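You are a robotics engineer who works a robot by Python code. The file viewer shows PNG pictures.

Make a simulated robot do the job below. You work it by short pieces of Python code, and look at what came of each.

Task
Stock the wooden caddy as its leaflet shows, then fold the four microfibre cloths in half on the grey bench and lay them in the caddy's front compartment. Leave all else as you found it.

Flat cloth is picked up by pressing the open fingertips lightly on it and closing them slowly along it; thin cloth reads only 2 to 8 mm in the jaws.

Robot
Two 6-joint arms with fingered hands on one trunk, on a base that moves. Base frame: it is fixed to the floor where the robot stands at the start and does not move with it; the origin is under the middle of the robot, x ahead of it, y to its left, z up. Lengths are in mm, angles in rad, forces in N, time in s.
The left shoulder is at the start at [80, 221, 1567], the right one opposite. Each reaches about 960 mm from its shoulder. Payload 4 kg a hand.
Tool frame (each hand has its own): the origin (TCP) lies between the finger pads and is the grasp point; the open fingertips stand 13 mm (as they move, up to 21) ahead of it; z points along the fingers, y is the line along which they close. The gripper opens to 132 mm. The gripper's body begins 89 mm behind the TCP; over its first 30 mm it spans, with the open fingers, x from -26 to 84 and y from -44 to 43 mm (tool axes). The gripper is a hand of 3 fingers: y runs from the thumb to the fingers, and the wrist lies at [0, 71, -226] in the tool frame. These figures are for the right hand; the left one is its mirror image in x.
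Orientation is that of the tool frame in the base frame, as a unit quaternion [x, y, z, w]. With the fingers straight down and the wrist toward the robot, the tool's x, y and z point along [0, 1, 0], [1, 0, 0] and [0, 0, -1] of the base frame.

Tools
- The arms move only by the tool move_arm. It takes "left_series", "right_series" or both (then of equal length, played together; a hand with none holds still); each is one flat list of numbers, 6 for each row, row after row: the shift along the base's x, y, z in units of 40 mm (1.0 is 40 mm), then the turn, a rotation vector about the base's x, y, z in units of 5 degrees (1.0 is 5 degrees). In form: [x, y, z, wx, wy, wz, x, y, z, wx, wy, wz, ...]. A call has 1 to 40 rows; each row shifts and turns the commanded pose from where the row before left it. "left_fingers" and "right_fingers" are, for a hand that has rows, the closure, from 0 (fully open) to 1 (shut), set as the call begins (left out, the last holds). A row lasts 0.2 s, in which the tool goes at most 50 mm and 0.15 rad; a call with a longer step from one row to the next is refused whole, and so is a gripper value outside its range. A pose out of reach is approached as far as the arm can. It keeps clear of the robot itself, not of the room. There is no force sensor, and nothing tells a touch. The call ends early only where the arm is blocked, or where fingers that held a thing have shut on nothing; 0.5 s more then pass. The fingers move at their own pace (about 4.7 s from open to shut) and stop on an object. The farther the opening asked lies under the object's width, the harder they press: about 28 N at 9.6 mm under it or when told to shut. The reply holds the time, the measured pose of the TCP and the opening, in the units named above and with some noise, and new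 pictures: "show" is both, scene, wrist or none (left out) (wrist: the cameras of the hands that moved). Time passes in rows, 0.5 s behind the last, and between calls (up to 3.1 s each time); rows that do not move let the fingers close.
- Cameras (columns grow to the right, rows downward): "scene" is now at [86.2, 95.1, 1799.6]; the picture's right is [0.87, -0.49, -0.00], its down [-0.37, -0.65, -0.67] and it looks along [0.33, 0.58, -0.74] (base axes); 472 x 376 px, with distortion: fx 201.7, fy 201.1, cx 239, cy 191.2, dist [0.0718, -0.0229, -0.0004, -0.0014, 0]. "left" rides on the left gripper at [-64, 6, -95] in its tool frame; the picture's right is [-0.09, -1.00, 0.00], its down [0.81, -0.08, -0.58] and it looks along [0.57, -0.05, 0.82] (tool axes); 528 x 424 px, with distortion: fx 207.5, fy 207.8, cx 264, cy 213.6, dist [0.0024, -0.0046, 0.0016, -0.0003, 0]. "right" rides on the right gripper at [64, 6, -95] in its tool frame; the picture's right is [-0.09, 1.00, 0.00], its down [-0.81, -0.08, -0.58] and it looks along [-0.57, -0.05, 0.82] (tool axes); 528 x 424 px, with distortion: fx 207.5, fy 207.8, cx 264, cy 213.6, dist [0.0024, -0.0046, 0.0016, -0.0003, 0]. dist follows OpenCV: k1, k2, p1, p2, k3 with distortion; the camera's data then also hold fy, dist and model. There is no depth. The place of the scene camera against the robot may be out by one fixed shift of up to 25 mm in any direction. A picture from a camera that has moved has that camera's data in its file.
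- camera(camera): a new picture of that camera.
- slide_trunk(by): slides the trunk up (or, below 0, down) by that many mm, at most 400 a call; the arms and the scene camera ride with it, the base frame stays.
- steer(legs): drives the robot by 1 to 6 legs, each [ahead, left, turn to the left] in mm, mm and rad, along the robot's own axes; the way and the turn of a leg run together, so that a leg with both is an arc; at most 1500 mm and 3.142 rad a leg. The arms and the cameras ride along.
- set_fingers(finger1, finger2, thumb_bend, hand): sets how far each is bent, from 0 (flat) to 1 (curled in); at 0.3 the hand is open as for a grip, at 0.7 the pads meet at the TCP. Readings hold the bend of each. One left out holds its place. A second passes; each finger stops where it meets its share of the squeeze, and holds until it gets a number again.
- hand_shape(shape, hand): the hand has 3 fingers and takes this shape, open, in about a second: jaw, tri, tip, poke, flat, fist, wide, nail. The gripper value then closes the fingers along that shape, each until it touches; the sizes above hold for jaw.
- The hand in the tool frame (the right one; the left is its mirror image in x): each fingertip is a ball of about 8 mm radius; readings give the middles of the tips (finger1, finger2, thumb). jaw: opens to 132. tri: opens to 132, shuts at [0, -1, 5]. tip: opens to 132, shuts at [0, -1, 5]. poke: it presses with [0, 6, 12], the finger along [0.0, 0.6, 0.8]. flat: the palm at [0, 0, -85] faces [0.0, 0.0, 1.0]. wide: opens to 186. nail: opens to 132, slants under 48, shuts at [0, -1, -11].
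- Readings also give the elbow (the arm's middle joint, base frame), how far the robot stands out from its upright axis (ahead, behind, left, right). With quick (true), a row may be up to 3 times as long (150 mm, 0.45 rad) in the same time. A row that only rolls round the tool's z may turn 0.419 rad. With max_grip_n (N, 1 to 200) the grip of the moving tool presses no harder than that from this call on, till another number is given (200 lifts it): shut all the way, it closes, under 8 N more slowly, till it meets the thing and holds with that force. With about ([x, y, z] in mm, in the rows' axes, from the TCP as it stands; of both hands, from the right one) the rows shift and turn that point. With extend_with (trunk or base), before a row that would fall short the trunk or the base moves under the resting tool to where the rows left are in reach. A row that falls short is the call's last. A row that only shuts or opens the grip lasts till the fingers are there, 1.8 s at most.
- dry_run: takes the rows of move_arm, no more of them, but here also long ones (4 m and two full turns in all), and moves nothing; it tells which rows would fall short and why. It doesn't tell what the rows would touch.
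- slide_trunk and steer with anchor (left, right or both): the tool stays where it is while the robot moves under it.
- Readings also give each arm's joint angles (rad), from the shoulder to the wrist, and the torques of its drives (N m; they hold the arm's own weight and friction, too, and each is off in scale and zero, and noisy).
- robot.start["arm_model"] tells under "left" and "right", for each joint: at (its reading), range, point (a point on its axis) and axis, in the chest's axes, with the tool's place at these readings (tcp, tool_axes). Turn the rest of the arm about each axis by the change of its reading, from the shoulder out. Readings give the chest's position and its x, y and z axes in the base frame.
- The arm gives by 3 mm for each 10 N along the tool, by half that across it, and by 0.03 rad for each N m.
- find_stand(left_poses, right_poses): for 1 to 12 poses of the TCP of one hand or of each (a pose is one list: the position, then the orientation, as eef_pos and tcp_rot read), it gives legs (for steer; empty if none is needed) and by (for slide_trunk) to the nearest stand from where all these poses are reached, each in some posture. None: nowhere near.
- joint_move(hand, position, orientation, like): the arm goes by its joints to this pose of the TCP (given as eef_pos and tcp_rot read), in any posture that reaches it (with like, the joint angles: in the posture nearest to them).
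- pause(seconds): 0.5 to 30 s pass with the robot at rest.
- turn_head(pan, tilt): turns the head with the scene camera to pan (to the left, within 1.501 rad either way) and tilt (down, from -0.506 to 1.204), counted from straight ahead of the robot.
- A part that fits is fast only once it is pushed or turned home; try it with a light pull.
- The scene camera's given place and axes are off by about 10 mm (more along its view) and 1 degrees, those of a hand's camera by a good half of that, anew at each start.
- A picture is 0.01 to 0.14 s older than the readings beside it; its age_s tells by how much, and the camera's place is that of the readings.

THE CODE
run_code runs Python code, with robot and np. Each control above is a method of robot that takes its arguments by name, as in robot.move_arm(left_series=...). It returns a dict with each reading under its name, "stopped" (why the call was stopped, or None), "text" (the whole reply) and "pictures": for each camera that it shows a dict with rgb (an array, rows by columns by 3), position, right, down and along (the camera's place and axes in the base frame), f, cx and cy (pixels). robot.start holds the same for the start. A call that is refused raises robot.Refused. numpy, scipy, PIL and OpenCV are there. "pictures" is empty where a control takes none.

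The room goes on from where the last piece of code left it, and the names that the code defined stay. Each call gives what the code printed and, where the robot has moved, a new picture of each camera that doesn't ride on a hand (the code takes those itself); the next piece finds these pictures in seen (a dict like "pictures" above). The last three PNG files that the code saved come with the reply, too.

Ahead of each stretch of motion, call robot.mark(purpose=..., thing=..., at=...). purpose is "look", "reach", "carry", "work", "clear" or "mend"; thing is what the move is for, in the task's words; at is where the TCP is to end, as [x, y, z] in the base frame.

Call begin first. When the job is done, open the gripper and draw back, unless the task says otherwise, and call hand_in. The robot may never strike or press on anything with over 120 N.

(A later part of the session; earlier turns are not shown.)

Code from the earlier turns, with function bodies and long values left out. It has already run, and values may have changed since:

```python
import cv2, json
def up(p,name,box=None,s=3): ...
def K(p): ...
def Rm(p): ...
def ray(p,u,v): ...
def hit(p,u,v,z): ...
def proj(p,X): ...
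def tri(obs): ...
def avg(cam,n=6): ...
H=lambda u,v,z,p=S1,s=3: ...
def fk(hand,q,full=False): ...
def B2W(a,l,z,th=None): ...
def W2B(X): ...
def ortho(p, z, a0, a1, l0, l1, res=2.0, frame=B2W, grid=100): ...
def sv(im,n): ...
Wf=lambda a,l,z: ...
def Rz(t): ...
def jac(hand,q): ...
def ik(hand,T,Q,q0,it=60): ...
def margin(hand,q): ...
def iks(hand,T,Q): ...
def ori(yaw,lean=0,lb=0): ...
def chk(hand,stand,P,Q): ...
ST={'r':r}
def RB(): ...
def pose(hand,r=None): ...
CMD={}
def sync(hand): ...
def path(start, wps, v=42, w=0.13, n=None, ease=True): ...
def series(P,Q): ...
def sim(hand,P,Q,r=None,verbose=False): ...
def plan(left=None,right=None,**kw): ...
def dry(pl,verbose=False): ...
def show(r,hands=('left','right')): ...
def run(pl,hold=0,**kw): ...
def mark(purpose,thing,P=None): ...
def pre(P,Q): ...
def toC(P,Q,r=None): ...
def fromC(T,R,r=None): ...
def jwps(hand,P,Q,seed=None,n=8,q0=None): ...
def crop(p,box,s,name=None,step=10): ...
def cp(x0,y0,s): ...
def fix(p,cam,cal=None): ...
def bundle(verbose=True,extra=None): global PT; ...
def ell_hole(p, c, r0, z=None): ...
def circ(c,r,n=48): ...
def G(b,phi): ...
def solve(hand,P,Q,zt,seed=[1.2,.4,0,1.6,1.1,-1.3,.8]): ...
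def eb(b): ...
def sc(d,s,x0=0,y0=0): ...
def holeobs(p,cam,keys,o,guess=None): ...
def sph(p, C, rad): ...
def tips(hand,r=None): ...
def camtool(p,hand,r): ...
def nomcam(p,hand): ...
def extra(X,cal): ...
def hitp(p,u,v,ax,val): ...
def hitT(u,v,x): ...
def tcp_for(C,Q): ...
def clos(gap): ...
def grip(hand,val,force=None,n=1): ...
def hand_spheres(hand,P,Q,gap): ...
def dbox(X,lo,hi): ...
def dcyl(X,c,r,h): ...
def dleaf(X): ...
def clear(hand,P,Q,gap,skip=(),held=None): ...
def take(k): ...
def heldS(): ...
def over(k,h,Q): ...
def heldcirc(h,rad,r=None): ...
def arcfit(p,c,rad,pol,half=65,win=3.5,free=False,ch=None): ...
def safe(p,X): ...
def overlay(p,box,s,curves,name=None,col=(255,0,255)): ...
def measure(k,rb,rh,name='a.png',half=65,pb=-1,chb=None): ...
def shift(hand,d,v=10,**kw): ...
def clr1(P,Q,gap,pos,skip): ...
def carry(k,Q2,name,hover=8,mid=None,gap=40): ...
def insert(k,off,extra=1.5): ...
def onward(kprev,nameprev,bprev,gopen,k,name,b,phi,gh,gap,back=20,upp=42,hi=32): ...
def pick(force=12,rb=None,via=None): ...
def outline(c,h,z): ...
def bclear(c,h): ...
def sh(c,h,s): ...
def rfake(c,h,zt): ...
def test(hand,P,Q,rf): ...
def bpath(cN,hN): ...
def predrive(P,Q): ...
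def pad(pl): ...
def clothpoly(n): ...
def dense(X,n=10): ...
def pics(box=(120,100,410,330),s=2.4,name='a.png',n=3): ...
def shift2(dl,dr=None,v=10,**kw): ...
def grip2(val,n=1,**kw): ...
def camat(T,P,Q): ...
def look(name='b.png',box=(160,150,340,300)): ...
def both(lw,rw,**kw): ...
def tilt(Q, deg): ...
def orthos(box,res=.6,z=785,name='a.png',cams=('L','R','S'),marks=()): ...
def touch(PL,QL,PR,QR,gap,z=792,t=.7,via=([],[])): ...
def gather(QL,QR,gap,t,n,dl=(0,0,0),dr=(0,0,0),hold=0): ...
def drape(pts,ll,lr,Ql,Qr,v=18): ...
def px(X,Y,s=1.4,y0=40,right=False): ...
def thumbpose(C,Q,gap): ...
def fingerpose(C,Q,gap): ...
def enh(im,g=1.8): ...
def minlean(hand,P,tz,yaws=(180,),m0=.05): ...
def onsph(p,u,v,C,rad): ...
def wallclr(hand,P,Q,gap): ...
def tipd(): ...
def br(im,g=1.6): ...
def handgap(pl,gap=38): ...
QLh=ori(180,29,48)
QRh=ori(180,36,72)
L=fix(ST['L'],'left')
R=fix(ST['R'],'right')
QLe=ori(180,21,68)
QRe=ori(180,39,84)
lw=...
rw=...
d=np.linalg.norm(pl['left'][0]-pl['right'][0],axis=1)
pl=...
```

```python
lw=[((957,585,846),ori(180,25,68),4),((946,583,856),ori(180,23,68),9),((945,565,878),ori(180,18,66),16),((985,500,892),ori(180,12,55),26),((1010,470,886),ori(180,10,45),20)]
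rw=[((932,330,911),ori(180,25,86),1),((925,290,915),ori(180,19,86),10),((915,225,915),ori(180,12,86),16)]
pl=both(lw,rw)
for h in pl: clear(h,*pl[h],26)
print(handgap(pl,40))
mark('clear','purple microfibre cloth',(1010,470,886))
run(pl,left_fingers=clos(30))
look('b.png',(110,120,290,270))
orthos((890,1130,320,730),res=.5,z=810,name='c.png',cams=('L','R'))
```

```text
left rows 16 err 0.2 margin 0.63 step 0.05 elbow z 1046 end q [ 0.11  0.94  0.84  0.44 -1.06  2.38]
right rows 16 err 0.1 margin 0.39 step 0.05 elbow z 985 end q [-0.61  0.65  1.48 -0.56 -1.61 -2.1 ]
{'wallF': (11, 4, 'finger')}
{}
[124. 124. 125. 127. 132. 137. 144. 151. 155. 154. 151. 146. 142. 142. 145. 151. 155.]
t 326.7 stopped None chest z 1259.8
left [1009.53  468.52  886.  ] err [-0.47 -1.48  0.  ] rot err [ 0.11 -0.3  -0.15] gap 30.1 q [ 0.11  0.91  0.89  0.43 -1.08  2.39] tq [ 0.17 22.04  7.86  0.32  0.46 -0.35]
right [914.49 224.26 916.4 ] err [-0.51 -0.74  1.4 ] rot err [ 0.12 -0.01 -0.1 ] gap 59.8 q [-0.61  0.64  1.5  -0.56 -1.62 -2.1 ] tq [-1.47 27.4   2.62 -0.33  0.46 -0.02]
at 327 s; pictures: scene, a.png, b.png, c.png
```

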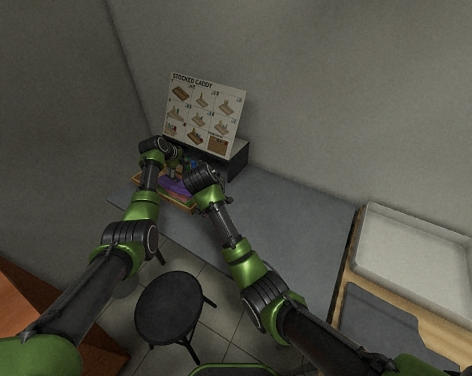

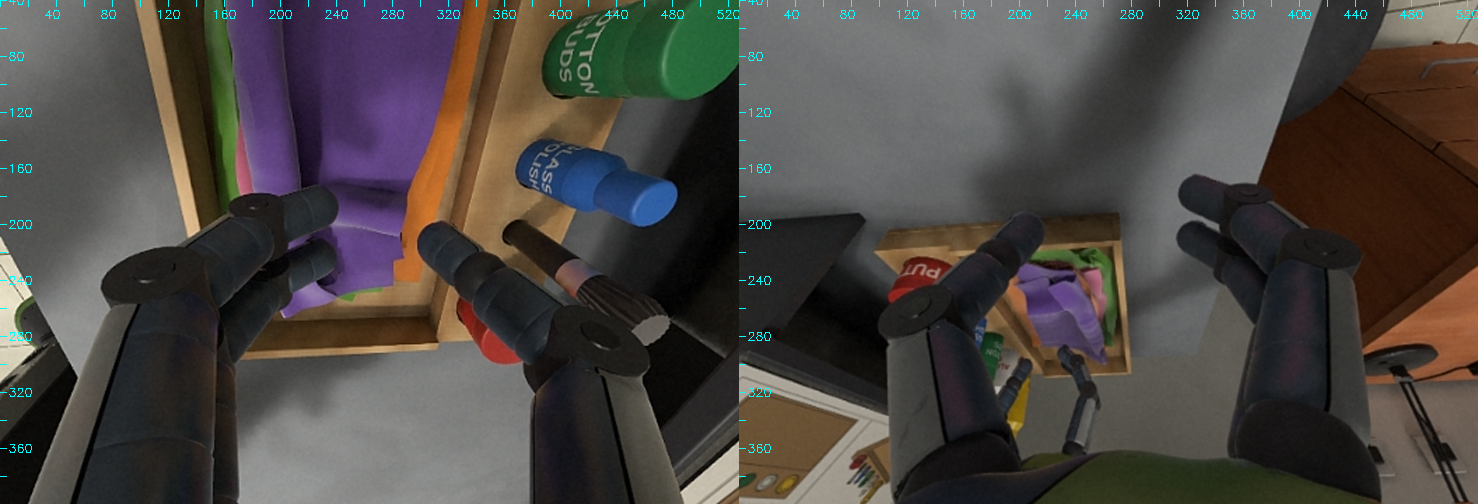

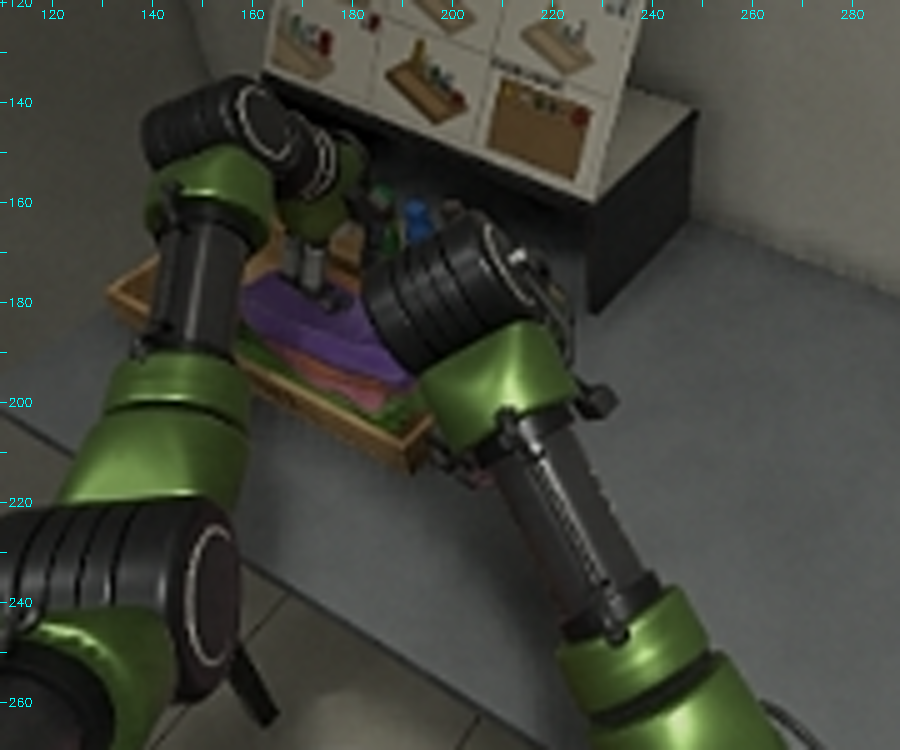

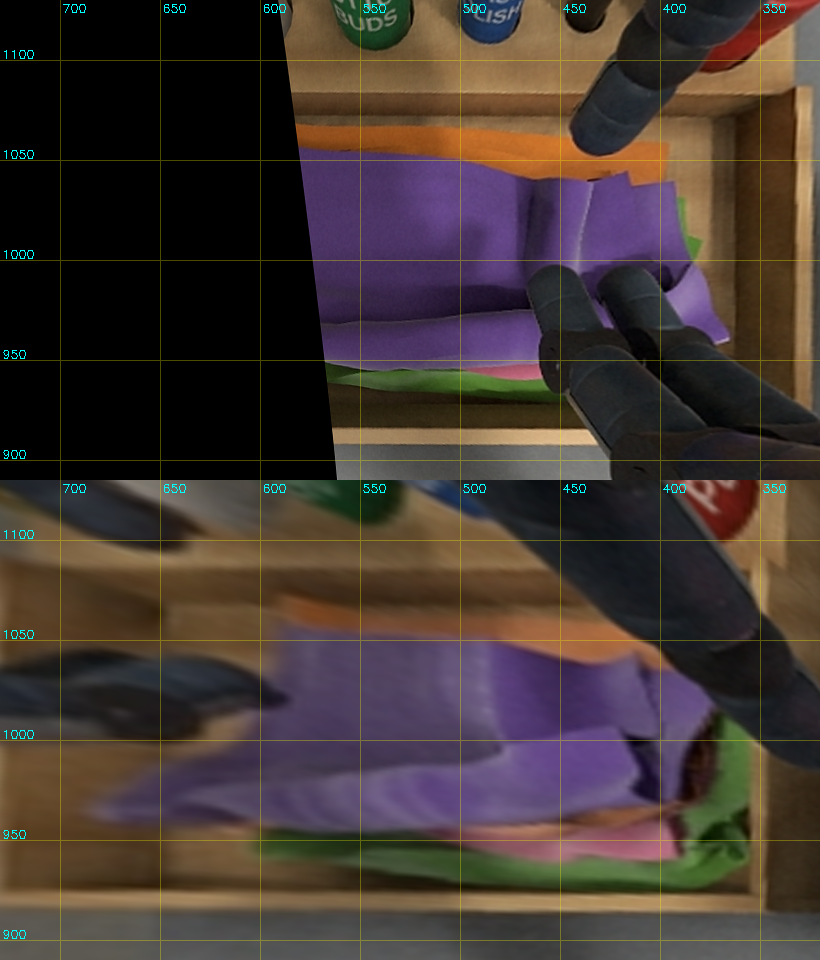

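```python
Qs=ori(180,24,70)
tl=np.array([[12,8,5],[-12,8,5],[0,-9,4.]])@Qs.T; low=tl[tl[:,2].argmin()]; print(tl.round())
C=np.array([1027,423,809.]);P=C-low
pl=plan(left=[(P+[0,0,40],Qs,12),(P+[0,0,12],Qs,10),(P,Qs,5)])
sim('left',*pl['left']);clear('left',*pl['left'],10);clear('left',[P+[0,-26,0]],[Qs],0)
A=hand_spheres('left',P+[0,-26,0],Qs,0);B=hand_spheres('right',*CMD['right'],60)
print((np.linalg.norm(A[:,None,:3]-B[None,:,:3],axis=2)-A[:,None,3]-B[None,:,3]).min(),P)
```

```text
[[ -7.  -9. -10.]
 [ -8.  13.  -1.]
 [  9.   1.  -2.]]
left rows 11 err 0.2 margin 0.56 step 0.06 elbow z 1017 end q [-0.03  0.77  0.91  0.17 -0.78  2.42]
{'bench': (17, 11, 'finger'), 'block': (24, 11, 'finger'), 'red': (31, 11, 'finger')}
{'bench': (17, 0, 'finger'), 'red': (24, 0, 'finger'), 'block': (26, 0, 'finger')}
37.14725792448269 [1033.89  431.95  819.27]
at 327 s; pictures: none, as the robot has not moved
```

```python
pl=both([(P+[0,0,40],Qs,12),(P+[0,0,12],Qs,10),(P,Qs,5)],[((880,90,945),ori(180,6,80),20)])
mark('work','purple microfibre cloth',P+[0,-26,0])
run(pl,left_fingers=clos(3),right_fingers=0.0)
print(tips('left').round(1))
pics(box=(120,100,410,330))
```

```text
left rows 11 err 0.2 margin 0.56 step 0.06 elbow z 1017 end q [-0.03  0.77  0.91  0.17 -0.78  2.42]
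right rows 11 err 0.2 margin 0.11 step 0.05 elbow z 938 end q [-0.58  0.45  1.97 -0.63 -1.9  -2.36]
t 330.0 stopped None chest z 1259.8
left [1033.85  430.15  819.6 ] err [-0.04 -1.8   0.33] rot err [-0.05 -0.2  -0.1 ] gap 3.2 q [-0.04  0.76  0.94  0.17 -0.79  2.43] tq [ 0.78 21.17  7.79  0.15  0.68 -0.46]
right [880.07  88.64 946.4 ] err [ 0.07 -1.36  1.4 ] rot err [-0.06  0.07  0.06] gap 131.4 q [-0.57  0.44  1.98 -0.63 -1.91 -2.37] tq [-0.62 21.89  2.11 -0.13  0.35 -0.02]
[[1025.8  443.1  817.8]
 [1026.8  420.6  808.6]
 [1044.7  431.6  817.5]]
at 330 s; pictures: scene, a.png
```

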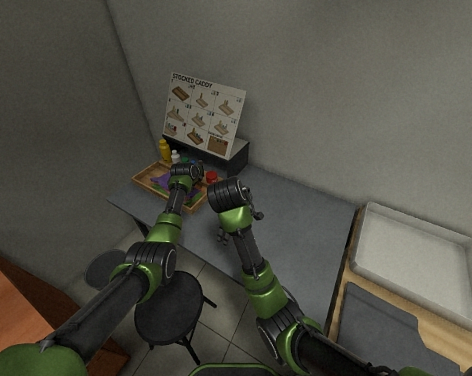

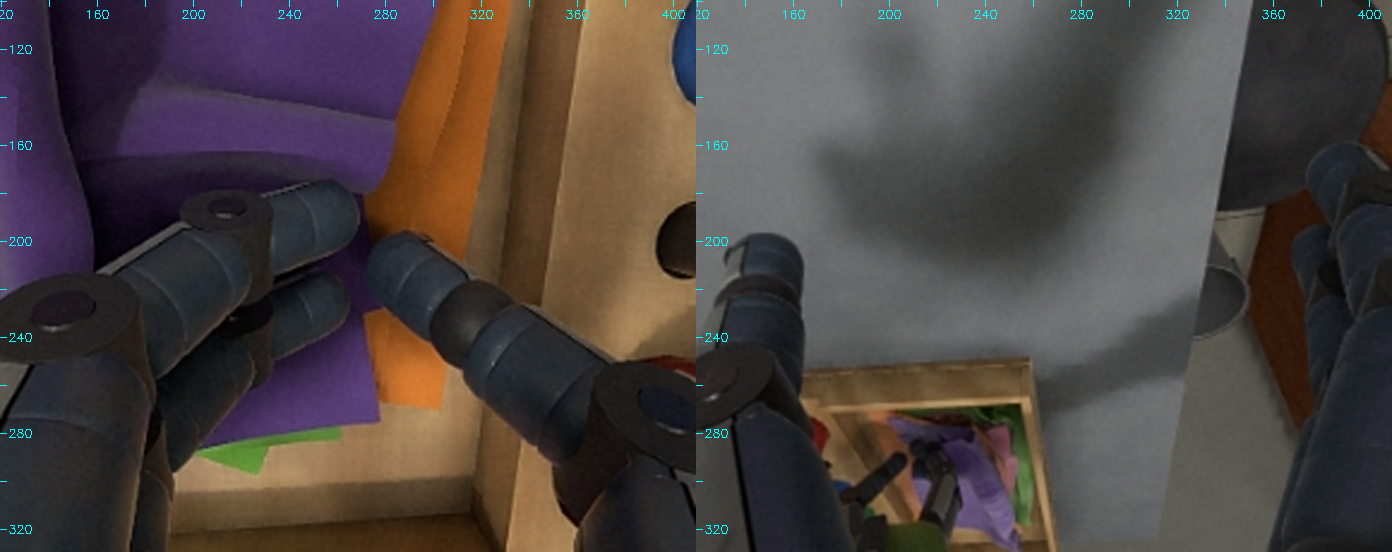

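```python
ST['L']=avg('left',8);L=fix(ST['L'],'left')
for z in(800,806): print([W2B(hit(L,*uv,z)).round() for uv in[(280,228),(278,274),(303,269)]])
print(proj(L,[B2W(1026.8,420.6,800.6)]))
sv(enh(br(crop(ST['L'],(190,130,330,300),6)),2),'a.png')
```

```text
[array([1045.,  416.,  800.]), array([1046.,  384.,  800.]), array([1063.,  387.,  800.])]
[array([1043.,  418.,  806.]), array([1044.,  387.,  806.]), array([1061.,  390.,  806.])]
[[252.04 220.89]]
at 330 s; pictures: a.png
```

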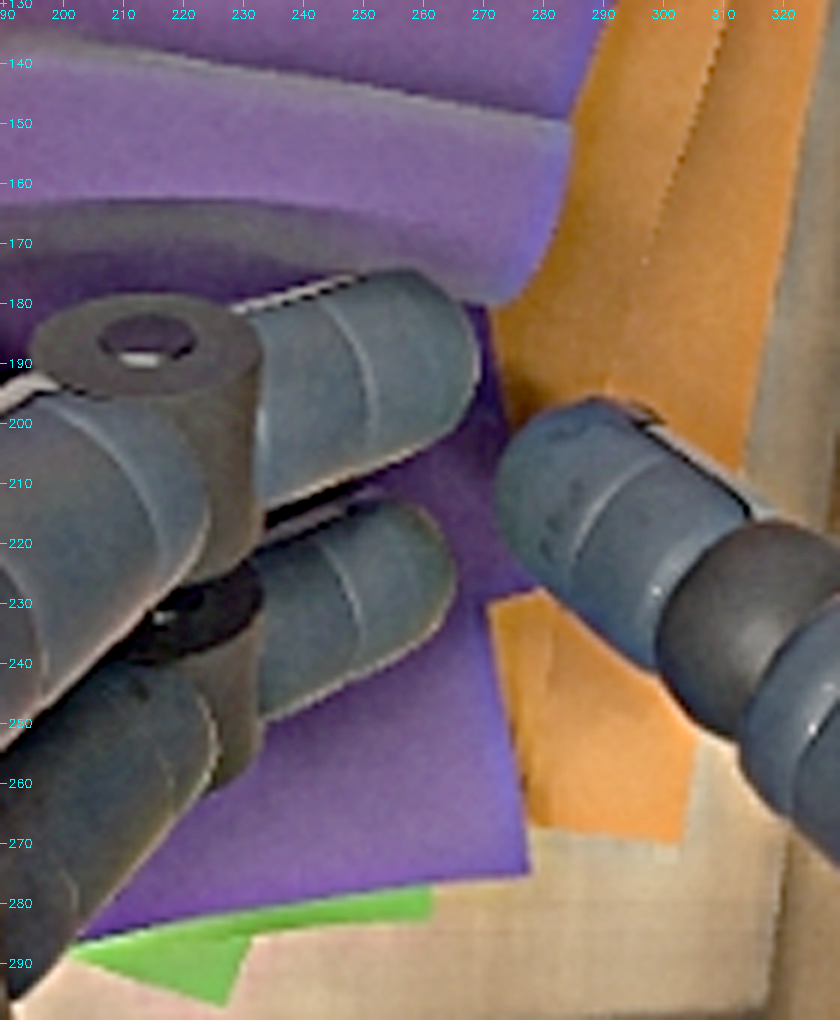

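```python
P0=CMD['left'][0].copy()
pl=plan(left=[(P0+[0,0,-1.8],Qs,2),(P0+[0,-30,-2.2],Qs,6)],ease=False)
run(pl)
print(tips('left').round(1))
ST['L']=avg('left',6)
sv(enh(br(crop(ST['L'],(130,40,380,320),3.6),1.3),1.5),'a.png')
```

```text
t 331.7 stopped None chest z 1259.8
left [1033.3   400.29  817.4 ] err [-0.59 -1.66  0.33] rot err [-0.05 -0.2  -0.1 ] gap 3.7 q [-0.08  0.7   1.03  0.12 -0.82  2.49] tq [-0.2  19.27  8.38 -0.07  0.48 -0.37]
[[1025.2  413.2  815.6]
 [1024.4  391.5  806.6]
 [1044.2  401.8  815.3]]
at 332 s; pictures: scene, a.png
```

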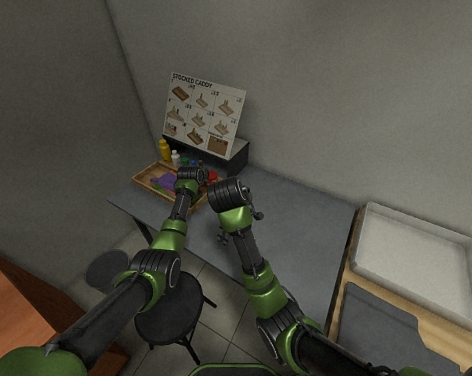

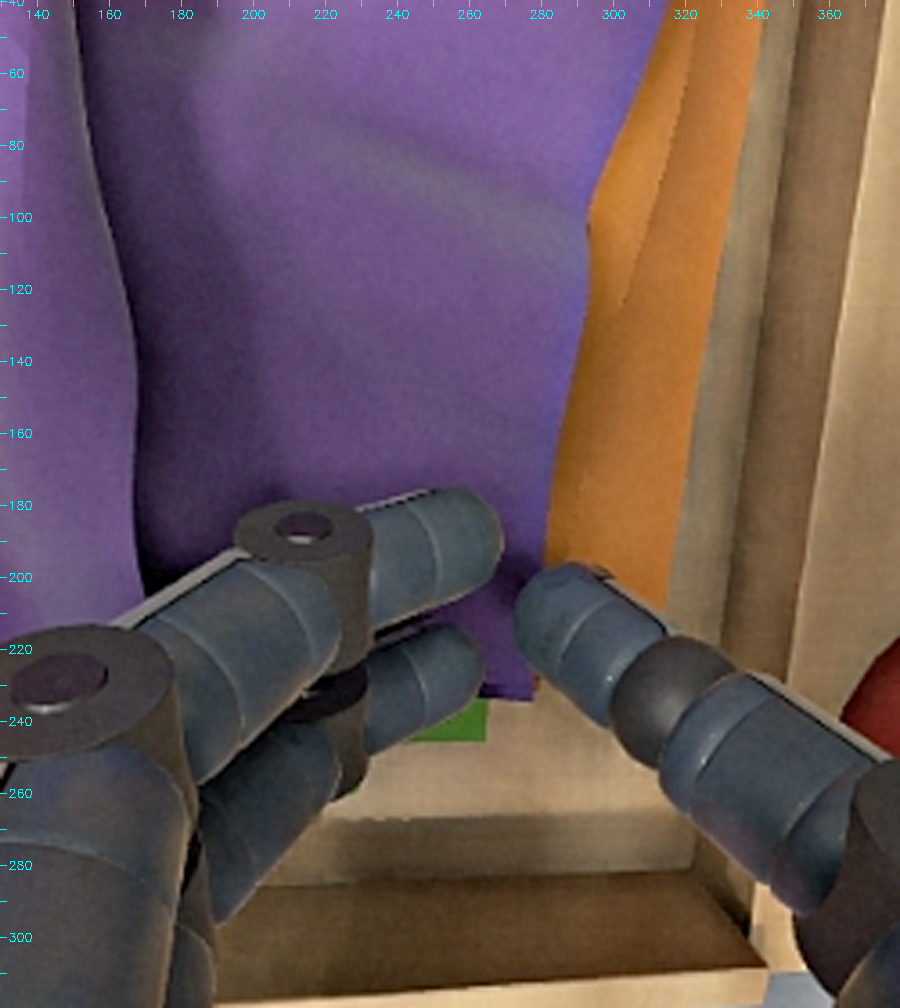

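```python
pl=plan(left=[(CMD['left'][0]+[-2,0,25],Qs,10),((1005,425,900),ori(180,16,65),24),((955,470,960),ori(180,12,45),28)])
sim('left',*pl['left']);clear('left',*pl['left'],50)
mark('clear','purple microfibre cloth',(955,470,960))
run(pl,left_fingers=clos(60))
look('b.png',(110,120,290,270))
orthos((890,1130,320,730),res=.5,z=812,name='c.png',cams=('L','S'))
```

```text
left rows 10 err 0.2 margin 0.51 step 0.09 elbow z 1002 end q [ 0.16  0.83  1.26  0.43 -1.34  2.45]
{'block': (9, 0, 'finger'), 'red': (9, 0, 'finger'), 'bench': (12, 0, 'finger'), 'wallR': (29, 0, 'finger')}
t 334.3 stopped None chest z 1259.8
left [954.25 469.54 959.8 ] err [-0.75 -0.46 -0.2 ] rot err [-0.03 -0.38 -0.29] gap 60.0 q [ 0.16  0.81  1.29  0.43 -1.35  2.46] tq [ 0.45 21.12  7.2   0.42  0.42 -0.42]
at 334 s; pictures: scene, a.png, b.png, c.png
```

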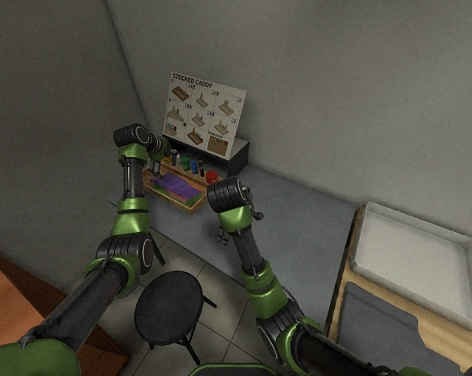

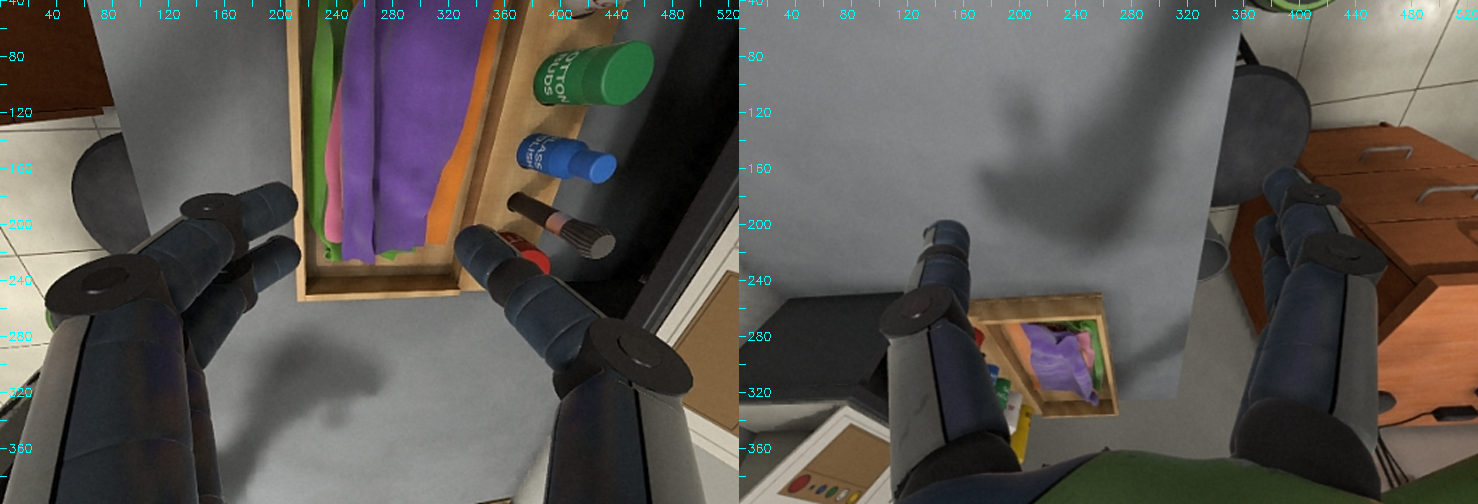

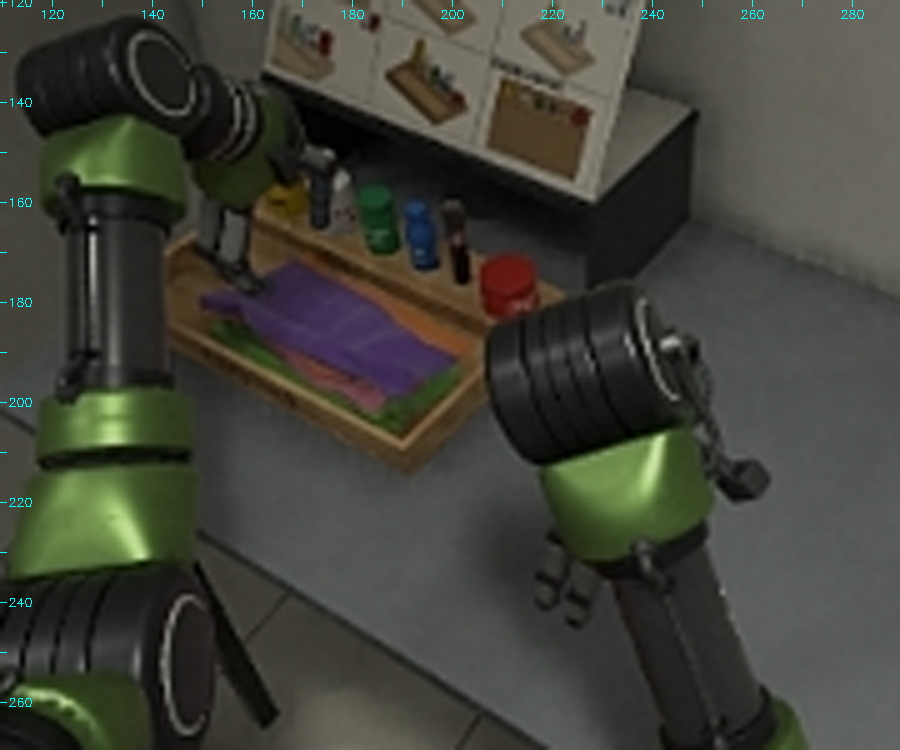

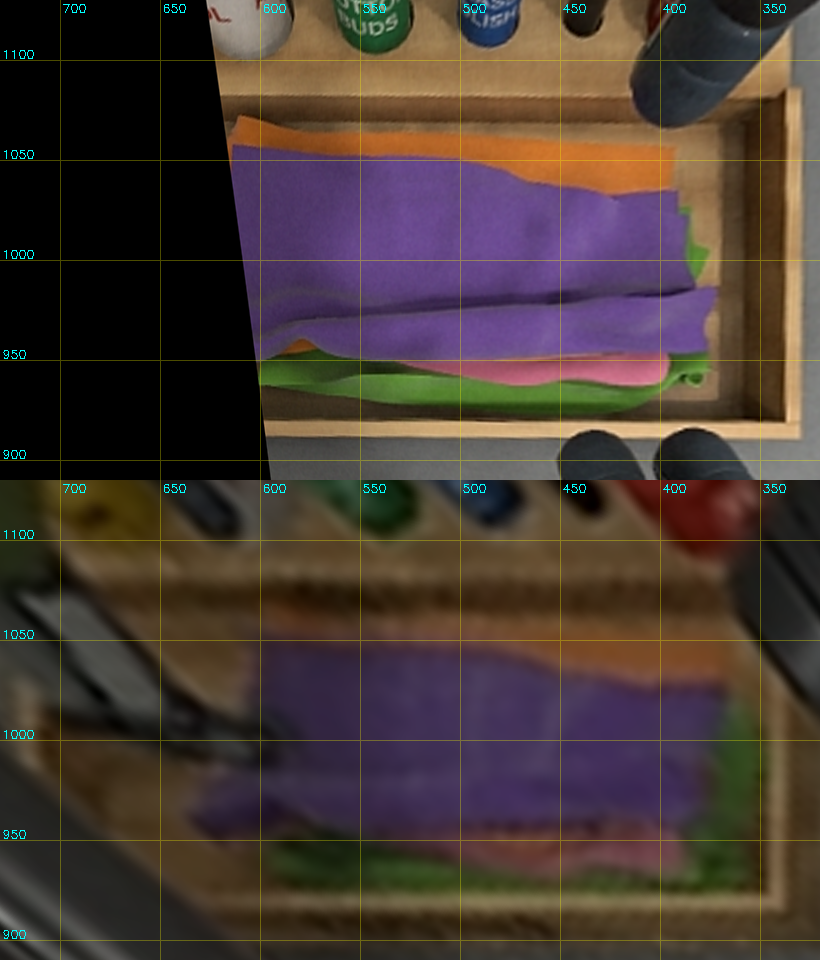

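```python
ST['L']=avg('left',10);ST['R']=avg('right',12);ST['S']=avg('scene',12)
sv(np.hstack([enh(br(crop(ST['L'],(205,0,365,260),3.5),1.2),1.5),enh(br(crop(ST['R'],(185,255,285,346),10),1.2),1.5)]),'a.png')
L=fix(ST['L'],'left');R=fix(ST['R'],'right');S=fix(ST['S'],'scene')
sv(enh(br(crop(ST['S'],(140,160,220,220),13),1.3),1.4),'b.png')
```

```text
at 334 s; pictures: a.png, b.png
```

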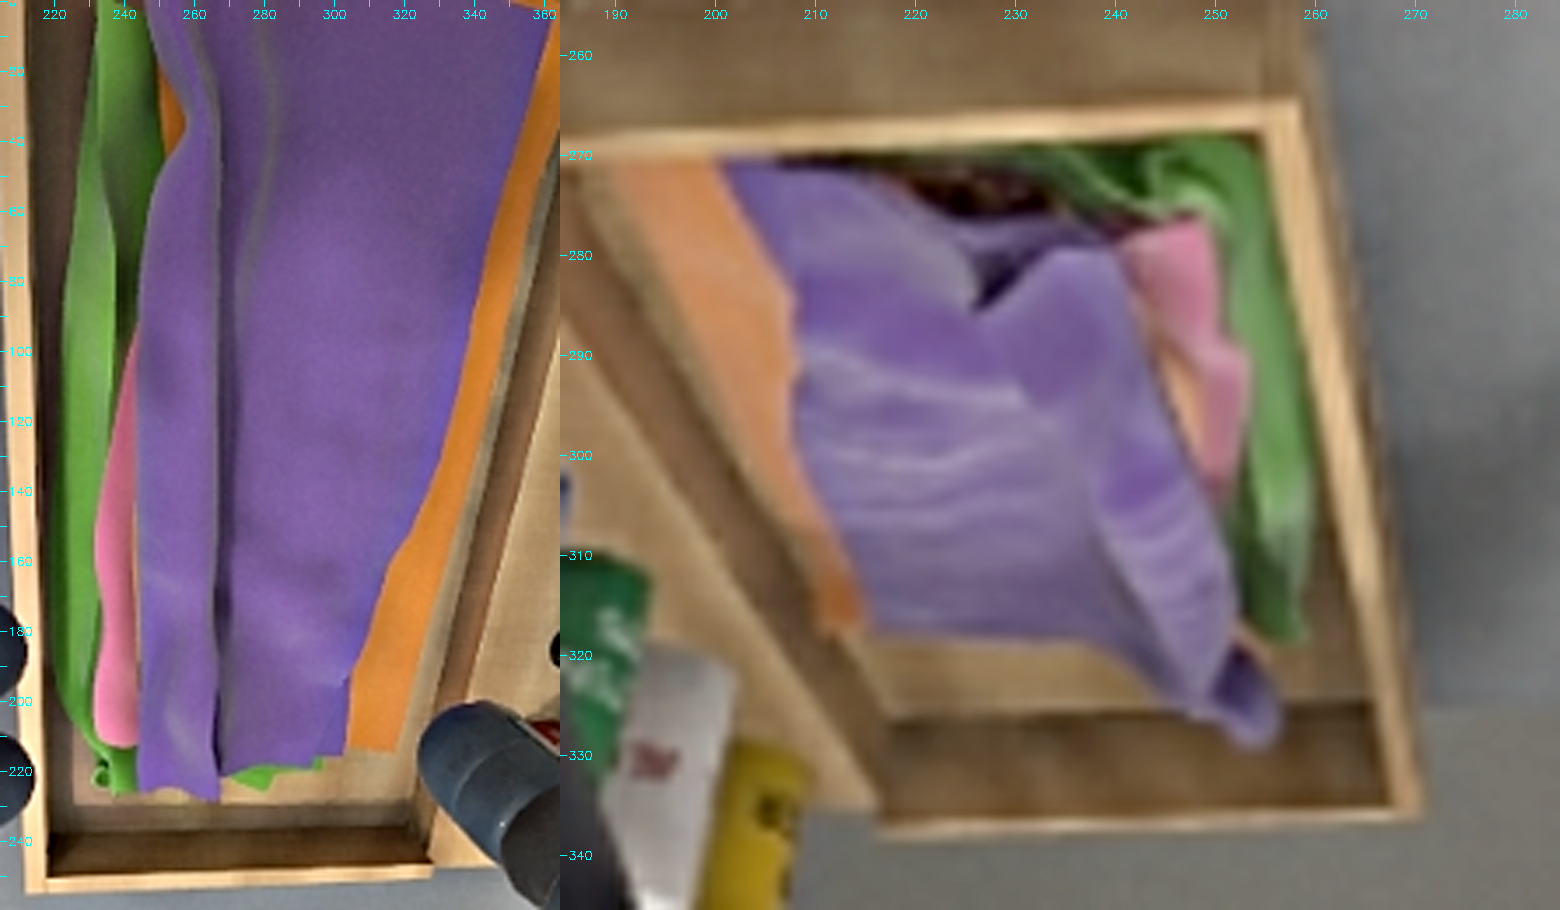

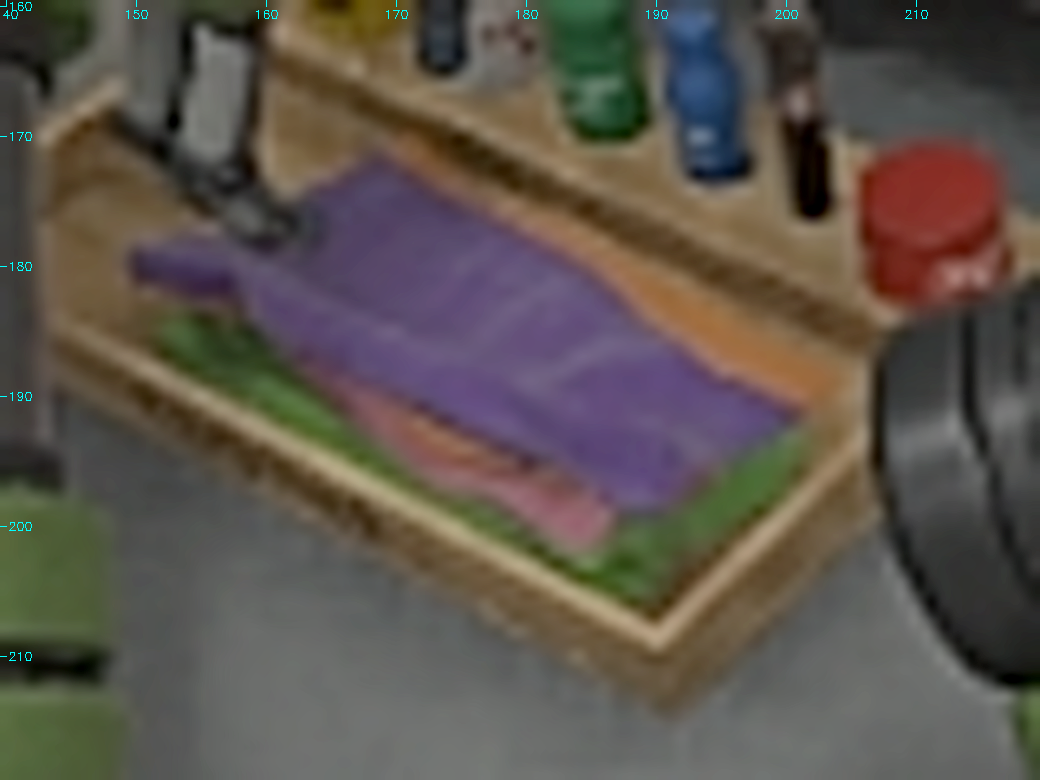

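```python
for a,b in[((266,228),(226,285.5)),((244,225),(238,279)),((302,215),(200,270))]:
    X,res=tri([(L,*a),(R,*b)]);print(W2B(X).round(),res.round(1))
X,res=tri([(S,150,179.5),(R,254,328)]);print('left tip',W2B(X).round(),res.round(1))
for uv,uv2 in[((266,120),None)]:
    for z in(825,835,845):
        P_=hit(L,*uv,z);print(z,W2B(P_).round(),proj(R,[P_]).round(1),proj(S,[P_]).round(1))
```

```text
[982. 383. 831.] [1.2 1.2]
[957. 381. 819.] [3.1 3.1]
[1044.  382.  793.] [1.3 1.3]
left tip [954. 618. 825.] [2.9 2.9]
825 [972. 509. 825.] [[242.  309.9]] [[169.9 185.2]]
835 [970. 509. 835.] [[242.4 314.2]] [[169.1 183.9]]
845 [969. 509. 845.] [[242.8 318.7]] [[168.2 182.5]]
at 334 s; pictures: none, as the robot has not moved
```

```python
Pf=np.array([790,420,965.])
pl=plan(left=[(Pf,ori(180,4,45),24)])
res,_=sim('left',*pl['left']);clear('left',*pl['left'],132);assert res[:,0].max()<1
mark('clear','wooden caddy',Pf)
run(pl,left_fingers=0.0)
ST['S']=avg('scene',10);ST['L']=avg('left',6);ST['R']=avg('right',6)
crop(ST['S'],(120,60,300,230),5.5,'b.png')
sv(np.hstack([ST['L']['rgb'],ST['R']['rgb']]),'a.png')
p0=robot.start['pictures']['scene']['rgb']
sv(np.hstack([cv2.resize(p0,None,fx=1.6,fy=1.6),cv2.resize(ST['S']['rgb'],None,fx=1.6,fy=1.6)]),'c.png')
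```

```text
left rows 9 err 0.1 margin 0.23 step 0.08 elbow z 963 end q [ 0.3   0.56  1.82  0.52 -1.78  2.55]
{}
t 336.5 stopped None chest z 1259.8
left [789.46 419.04 964.7 ] err [-0.54 -0.96 -0.3 ] rot err [ 0.14 -0.43 -0.15] gap 131.5 q [ 0.3   0.55  1.85  0.52 -1.78  2.55] tq [ 0.54 16.22  6.02  0.36  0.28 -0.3 ]
at 336 s; pictures: scene, b.png, a.png, c.png
```

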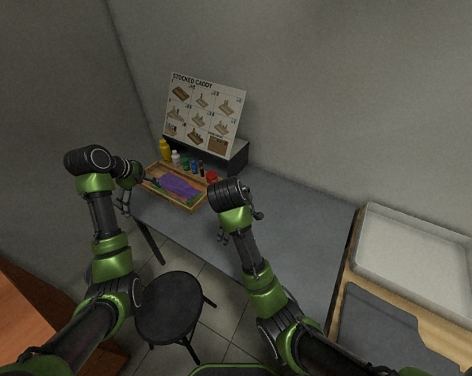

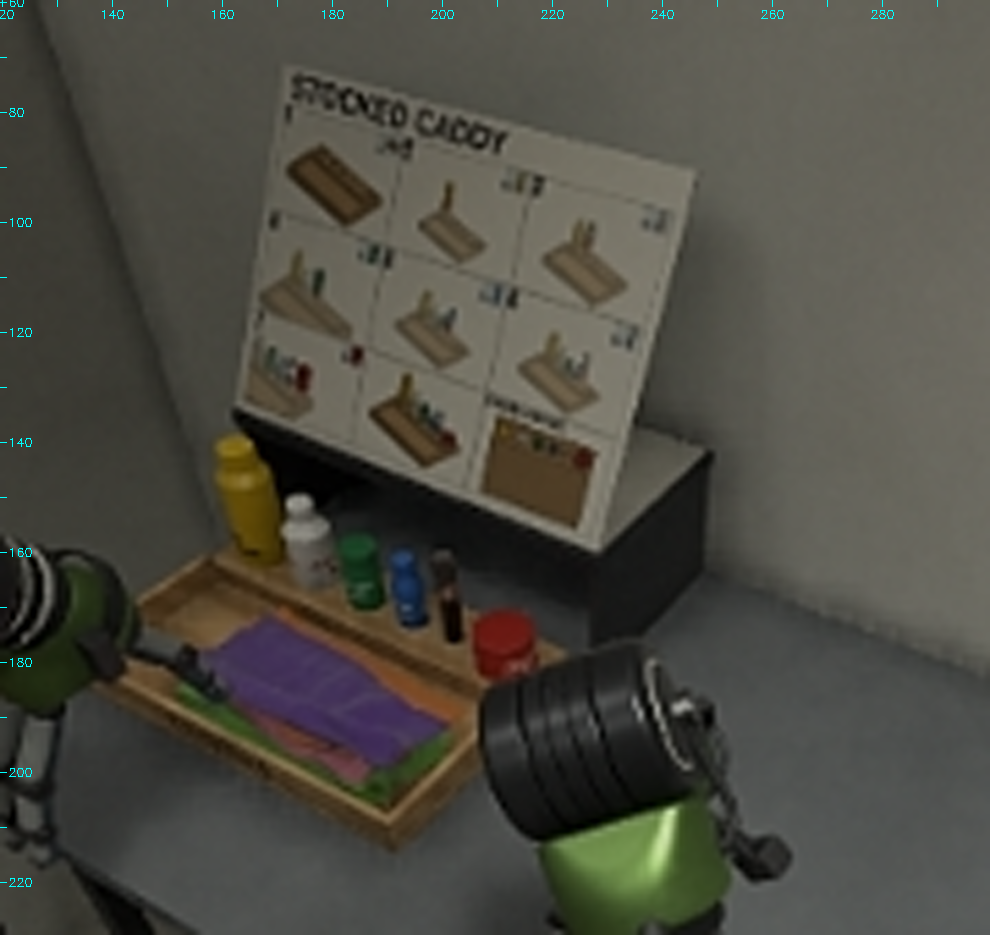

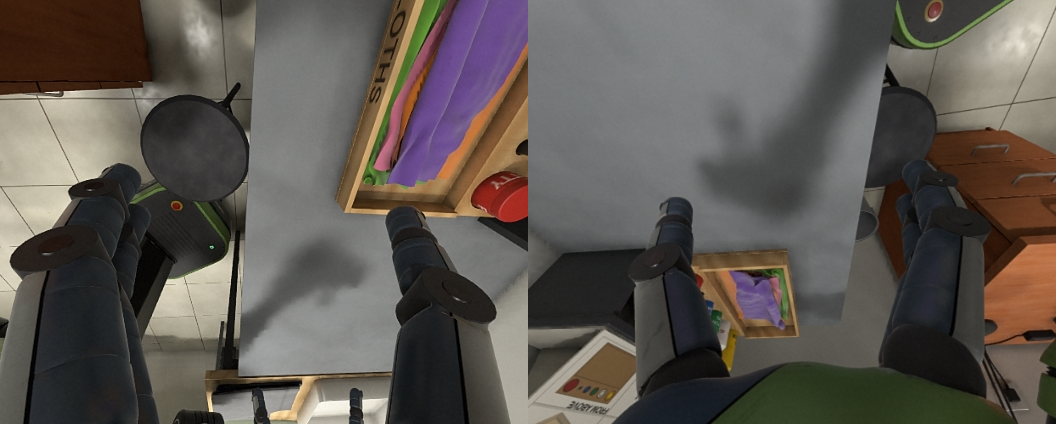

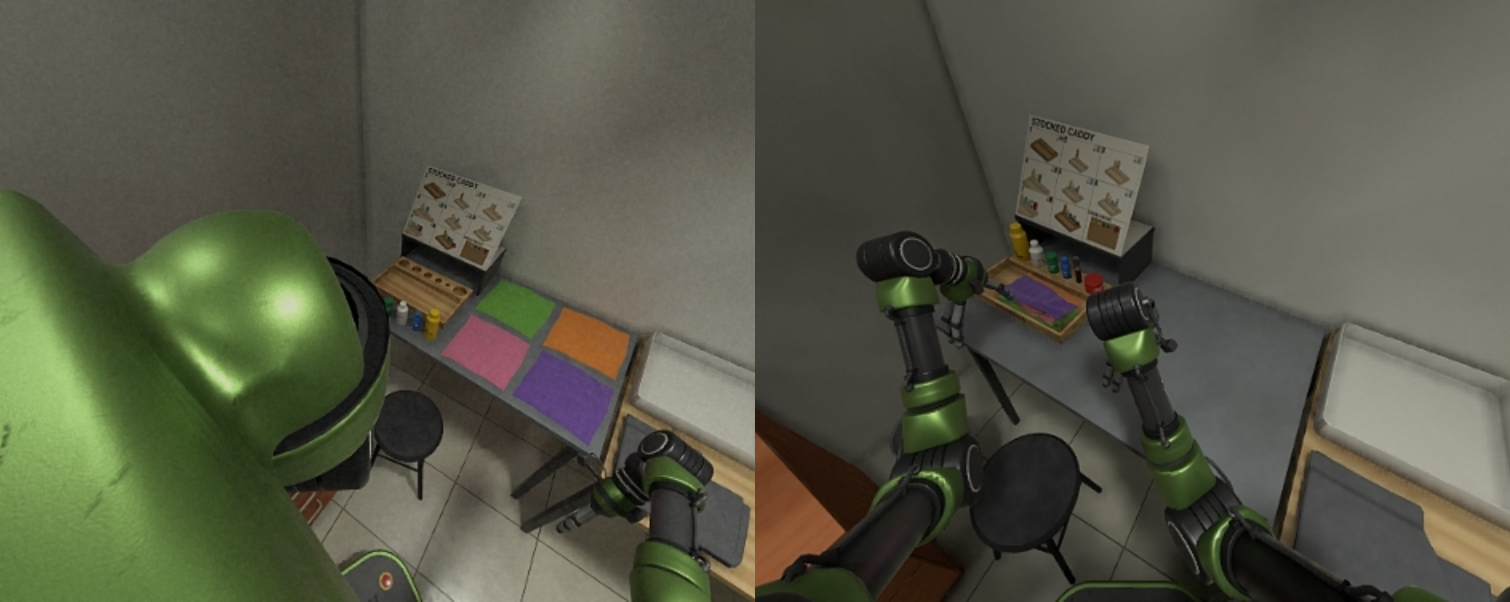

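Request:
hand_in()

```text
Handed in.
```

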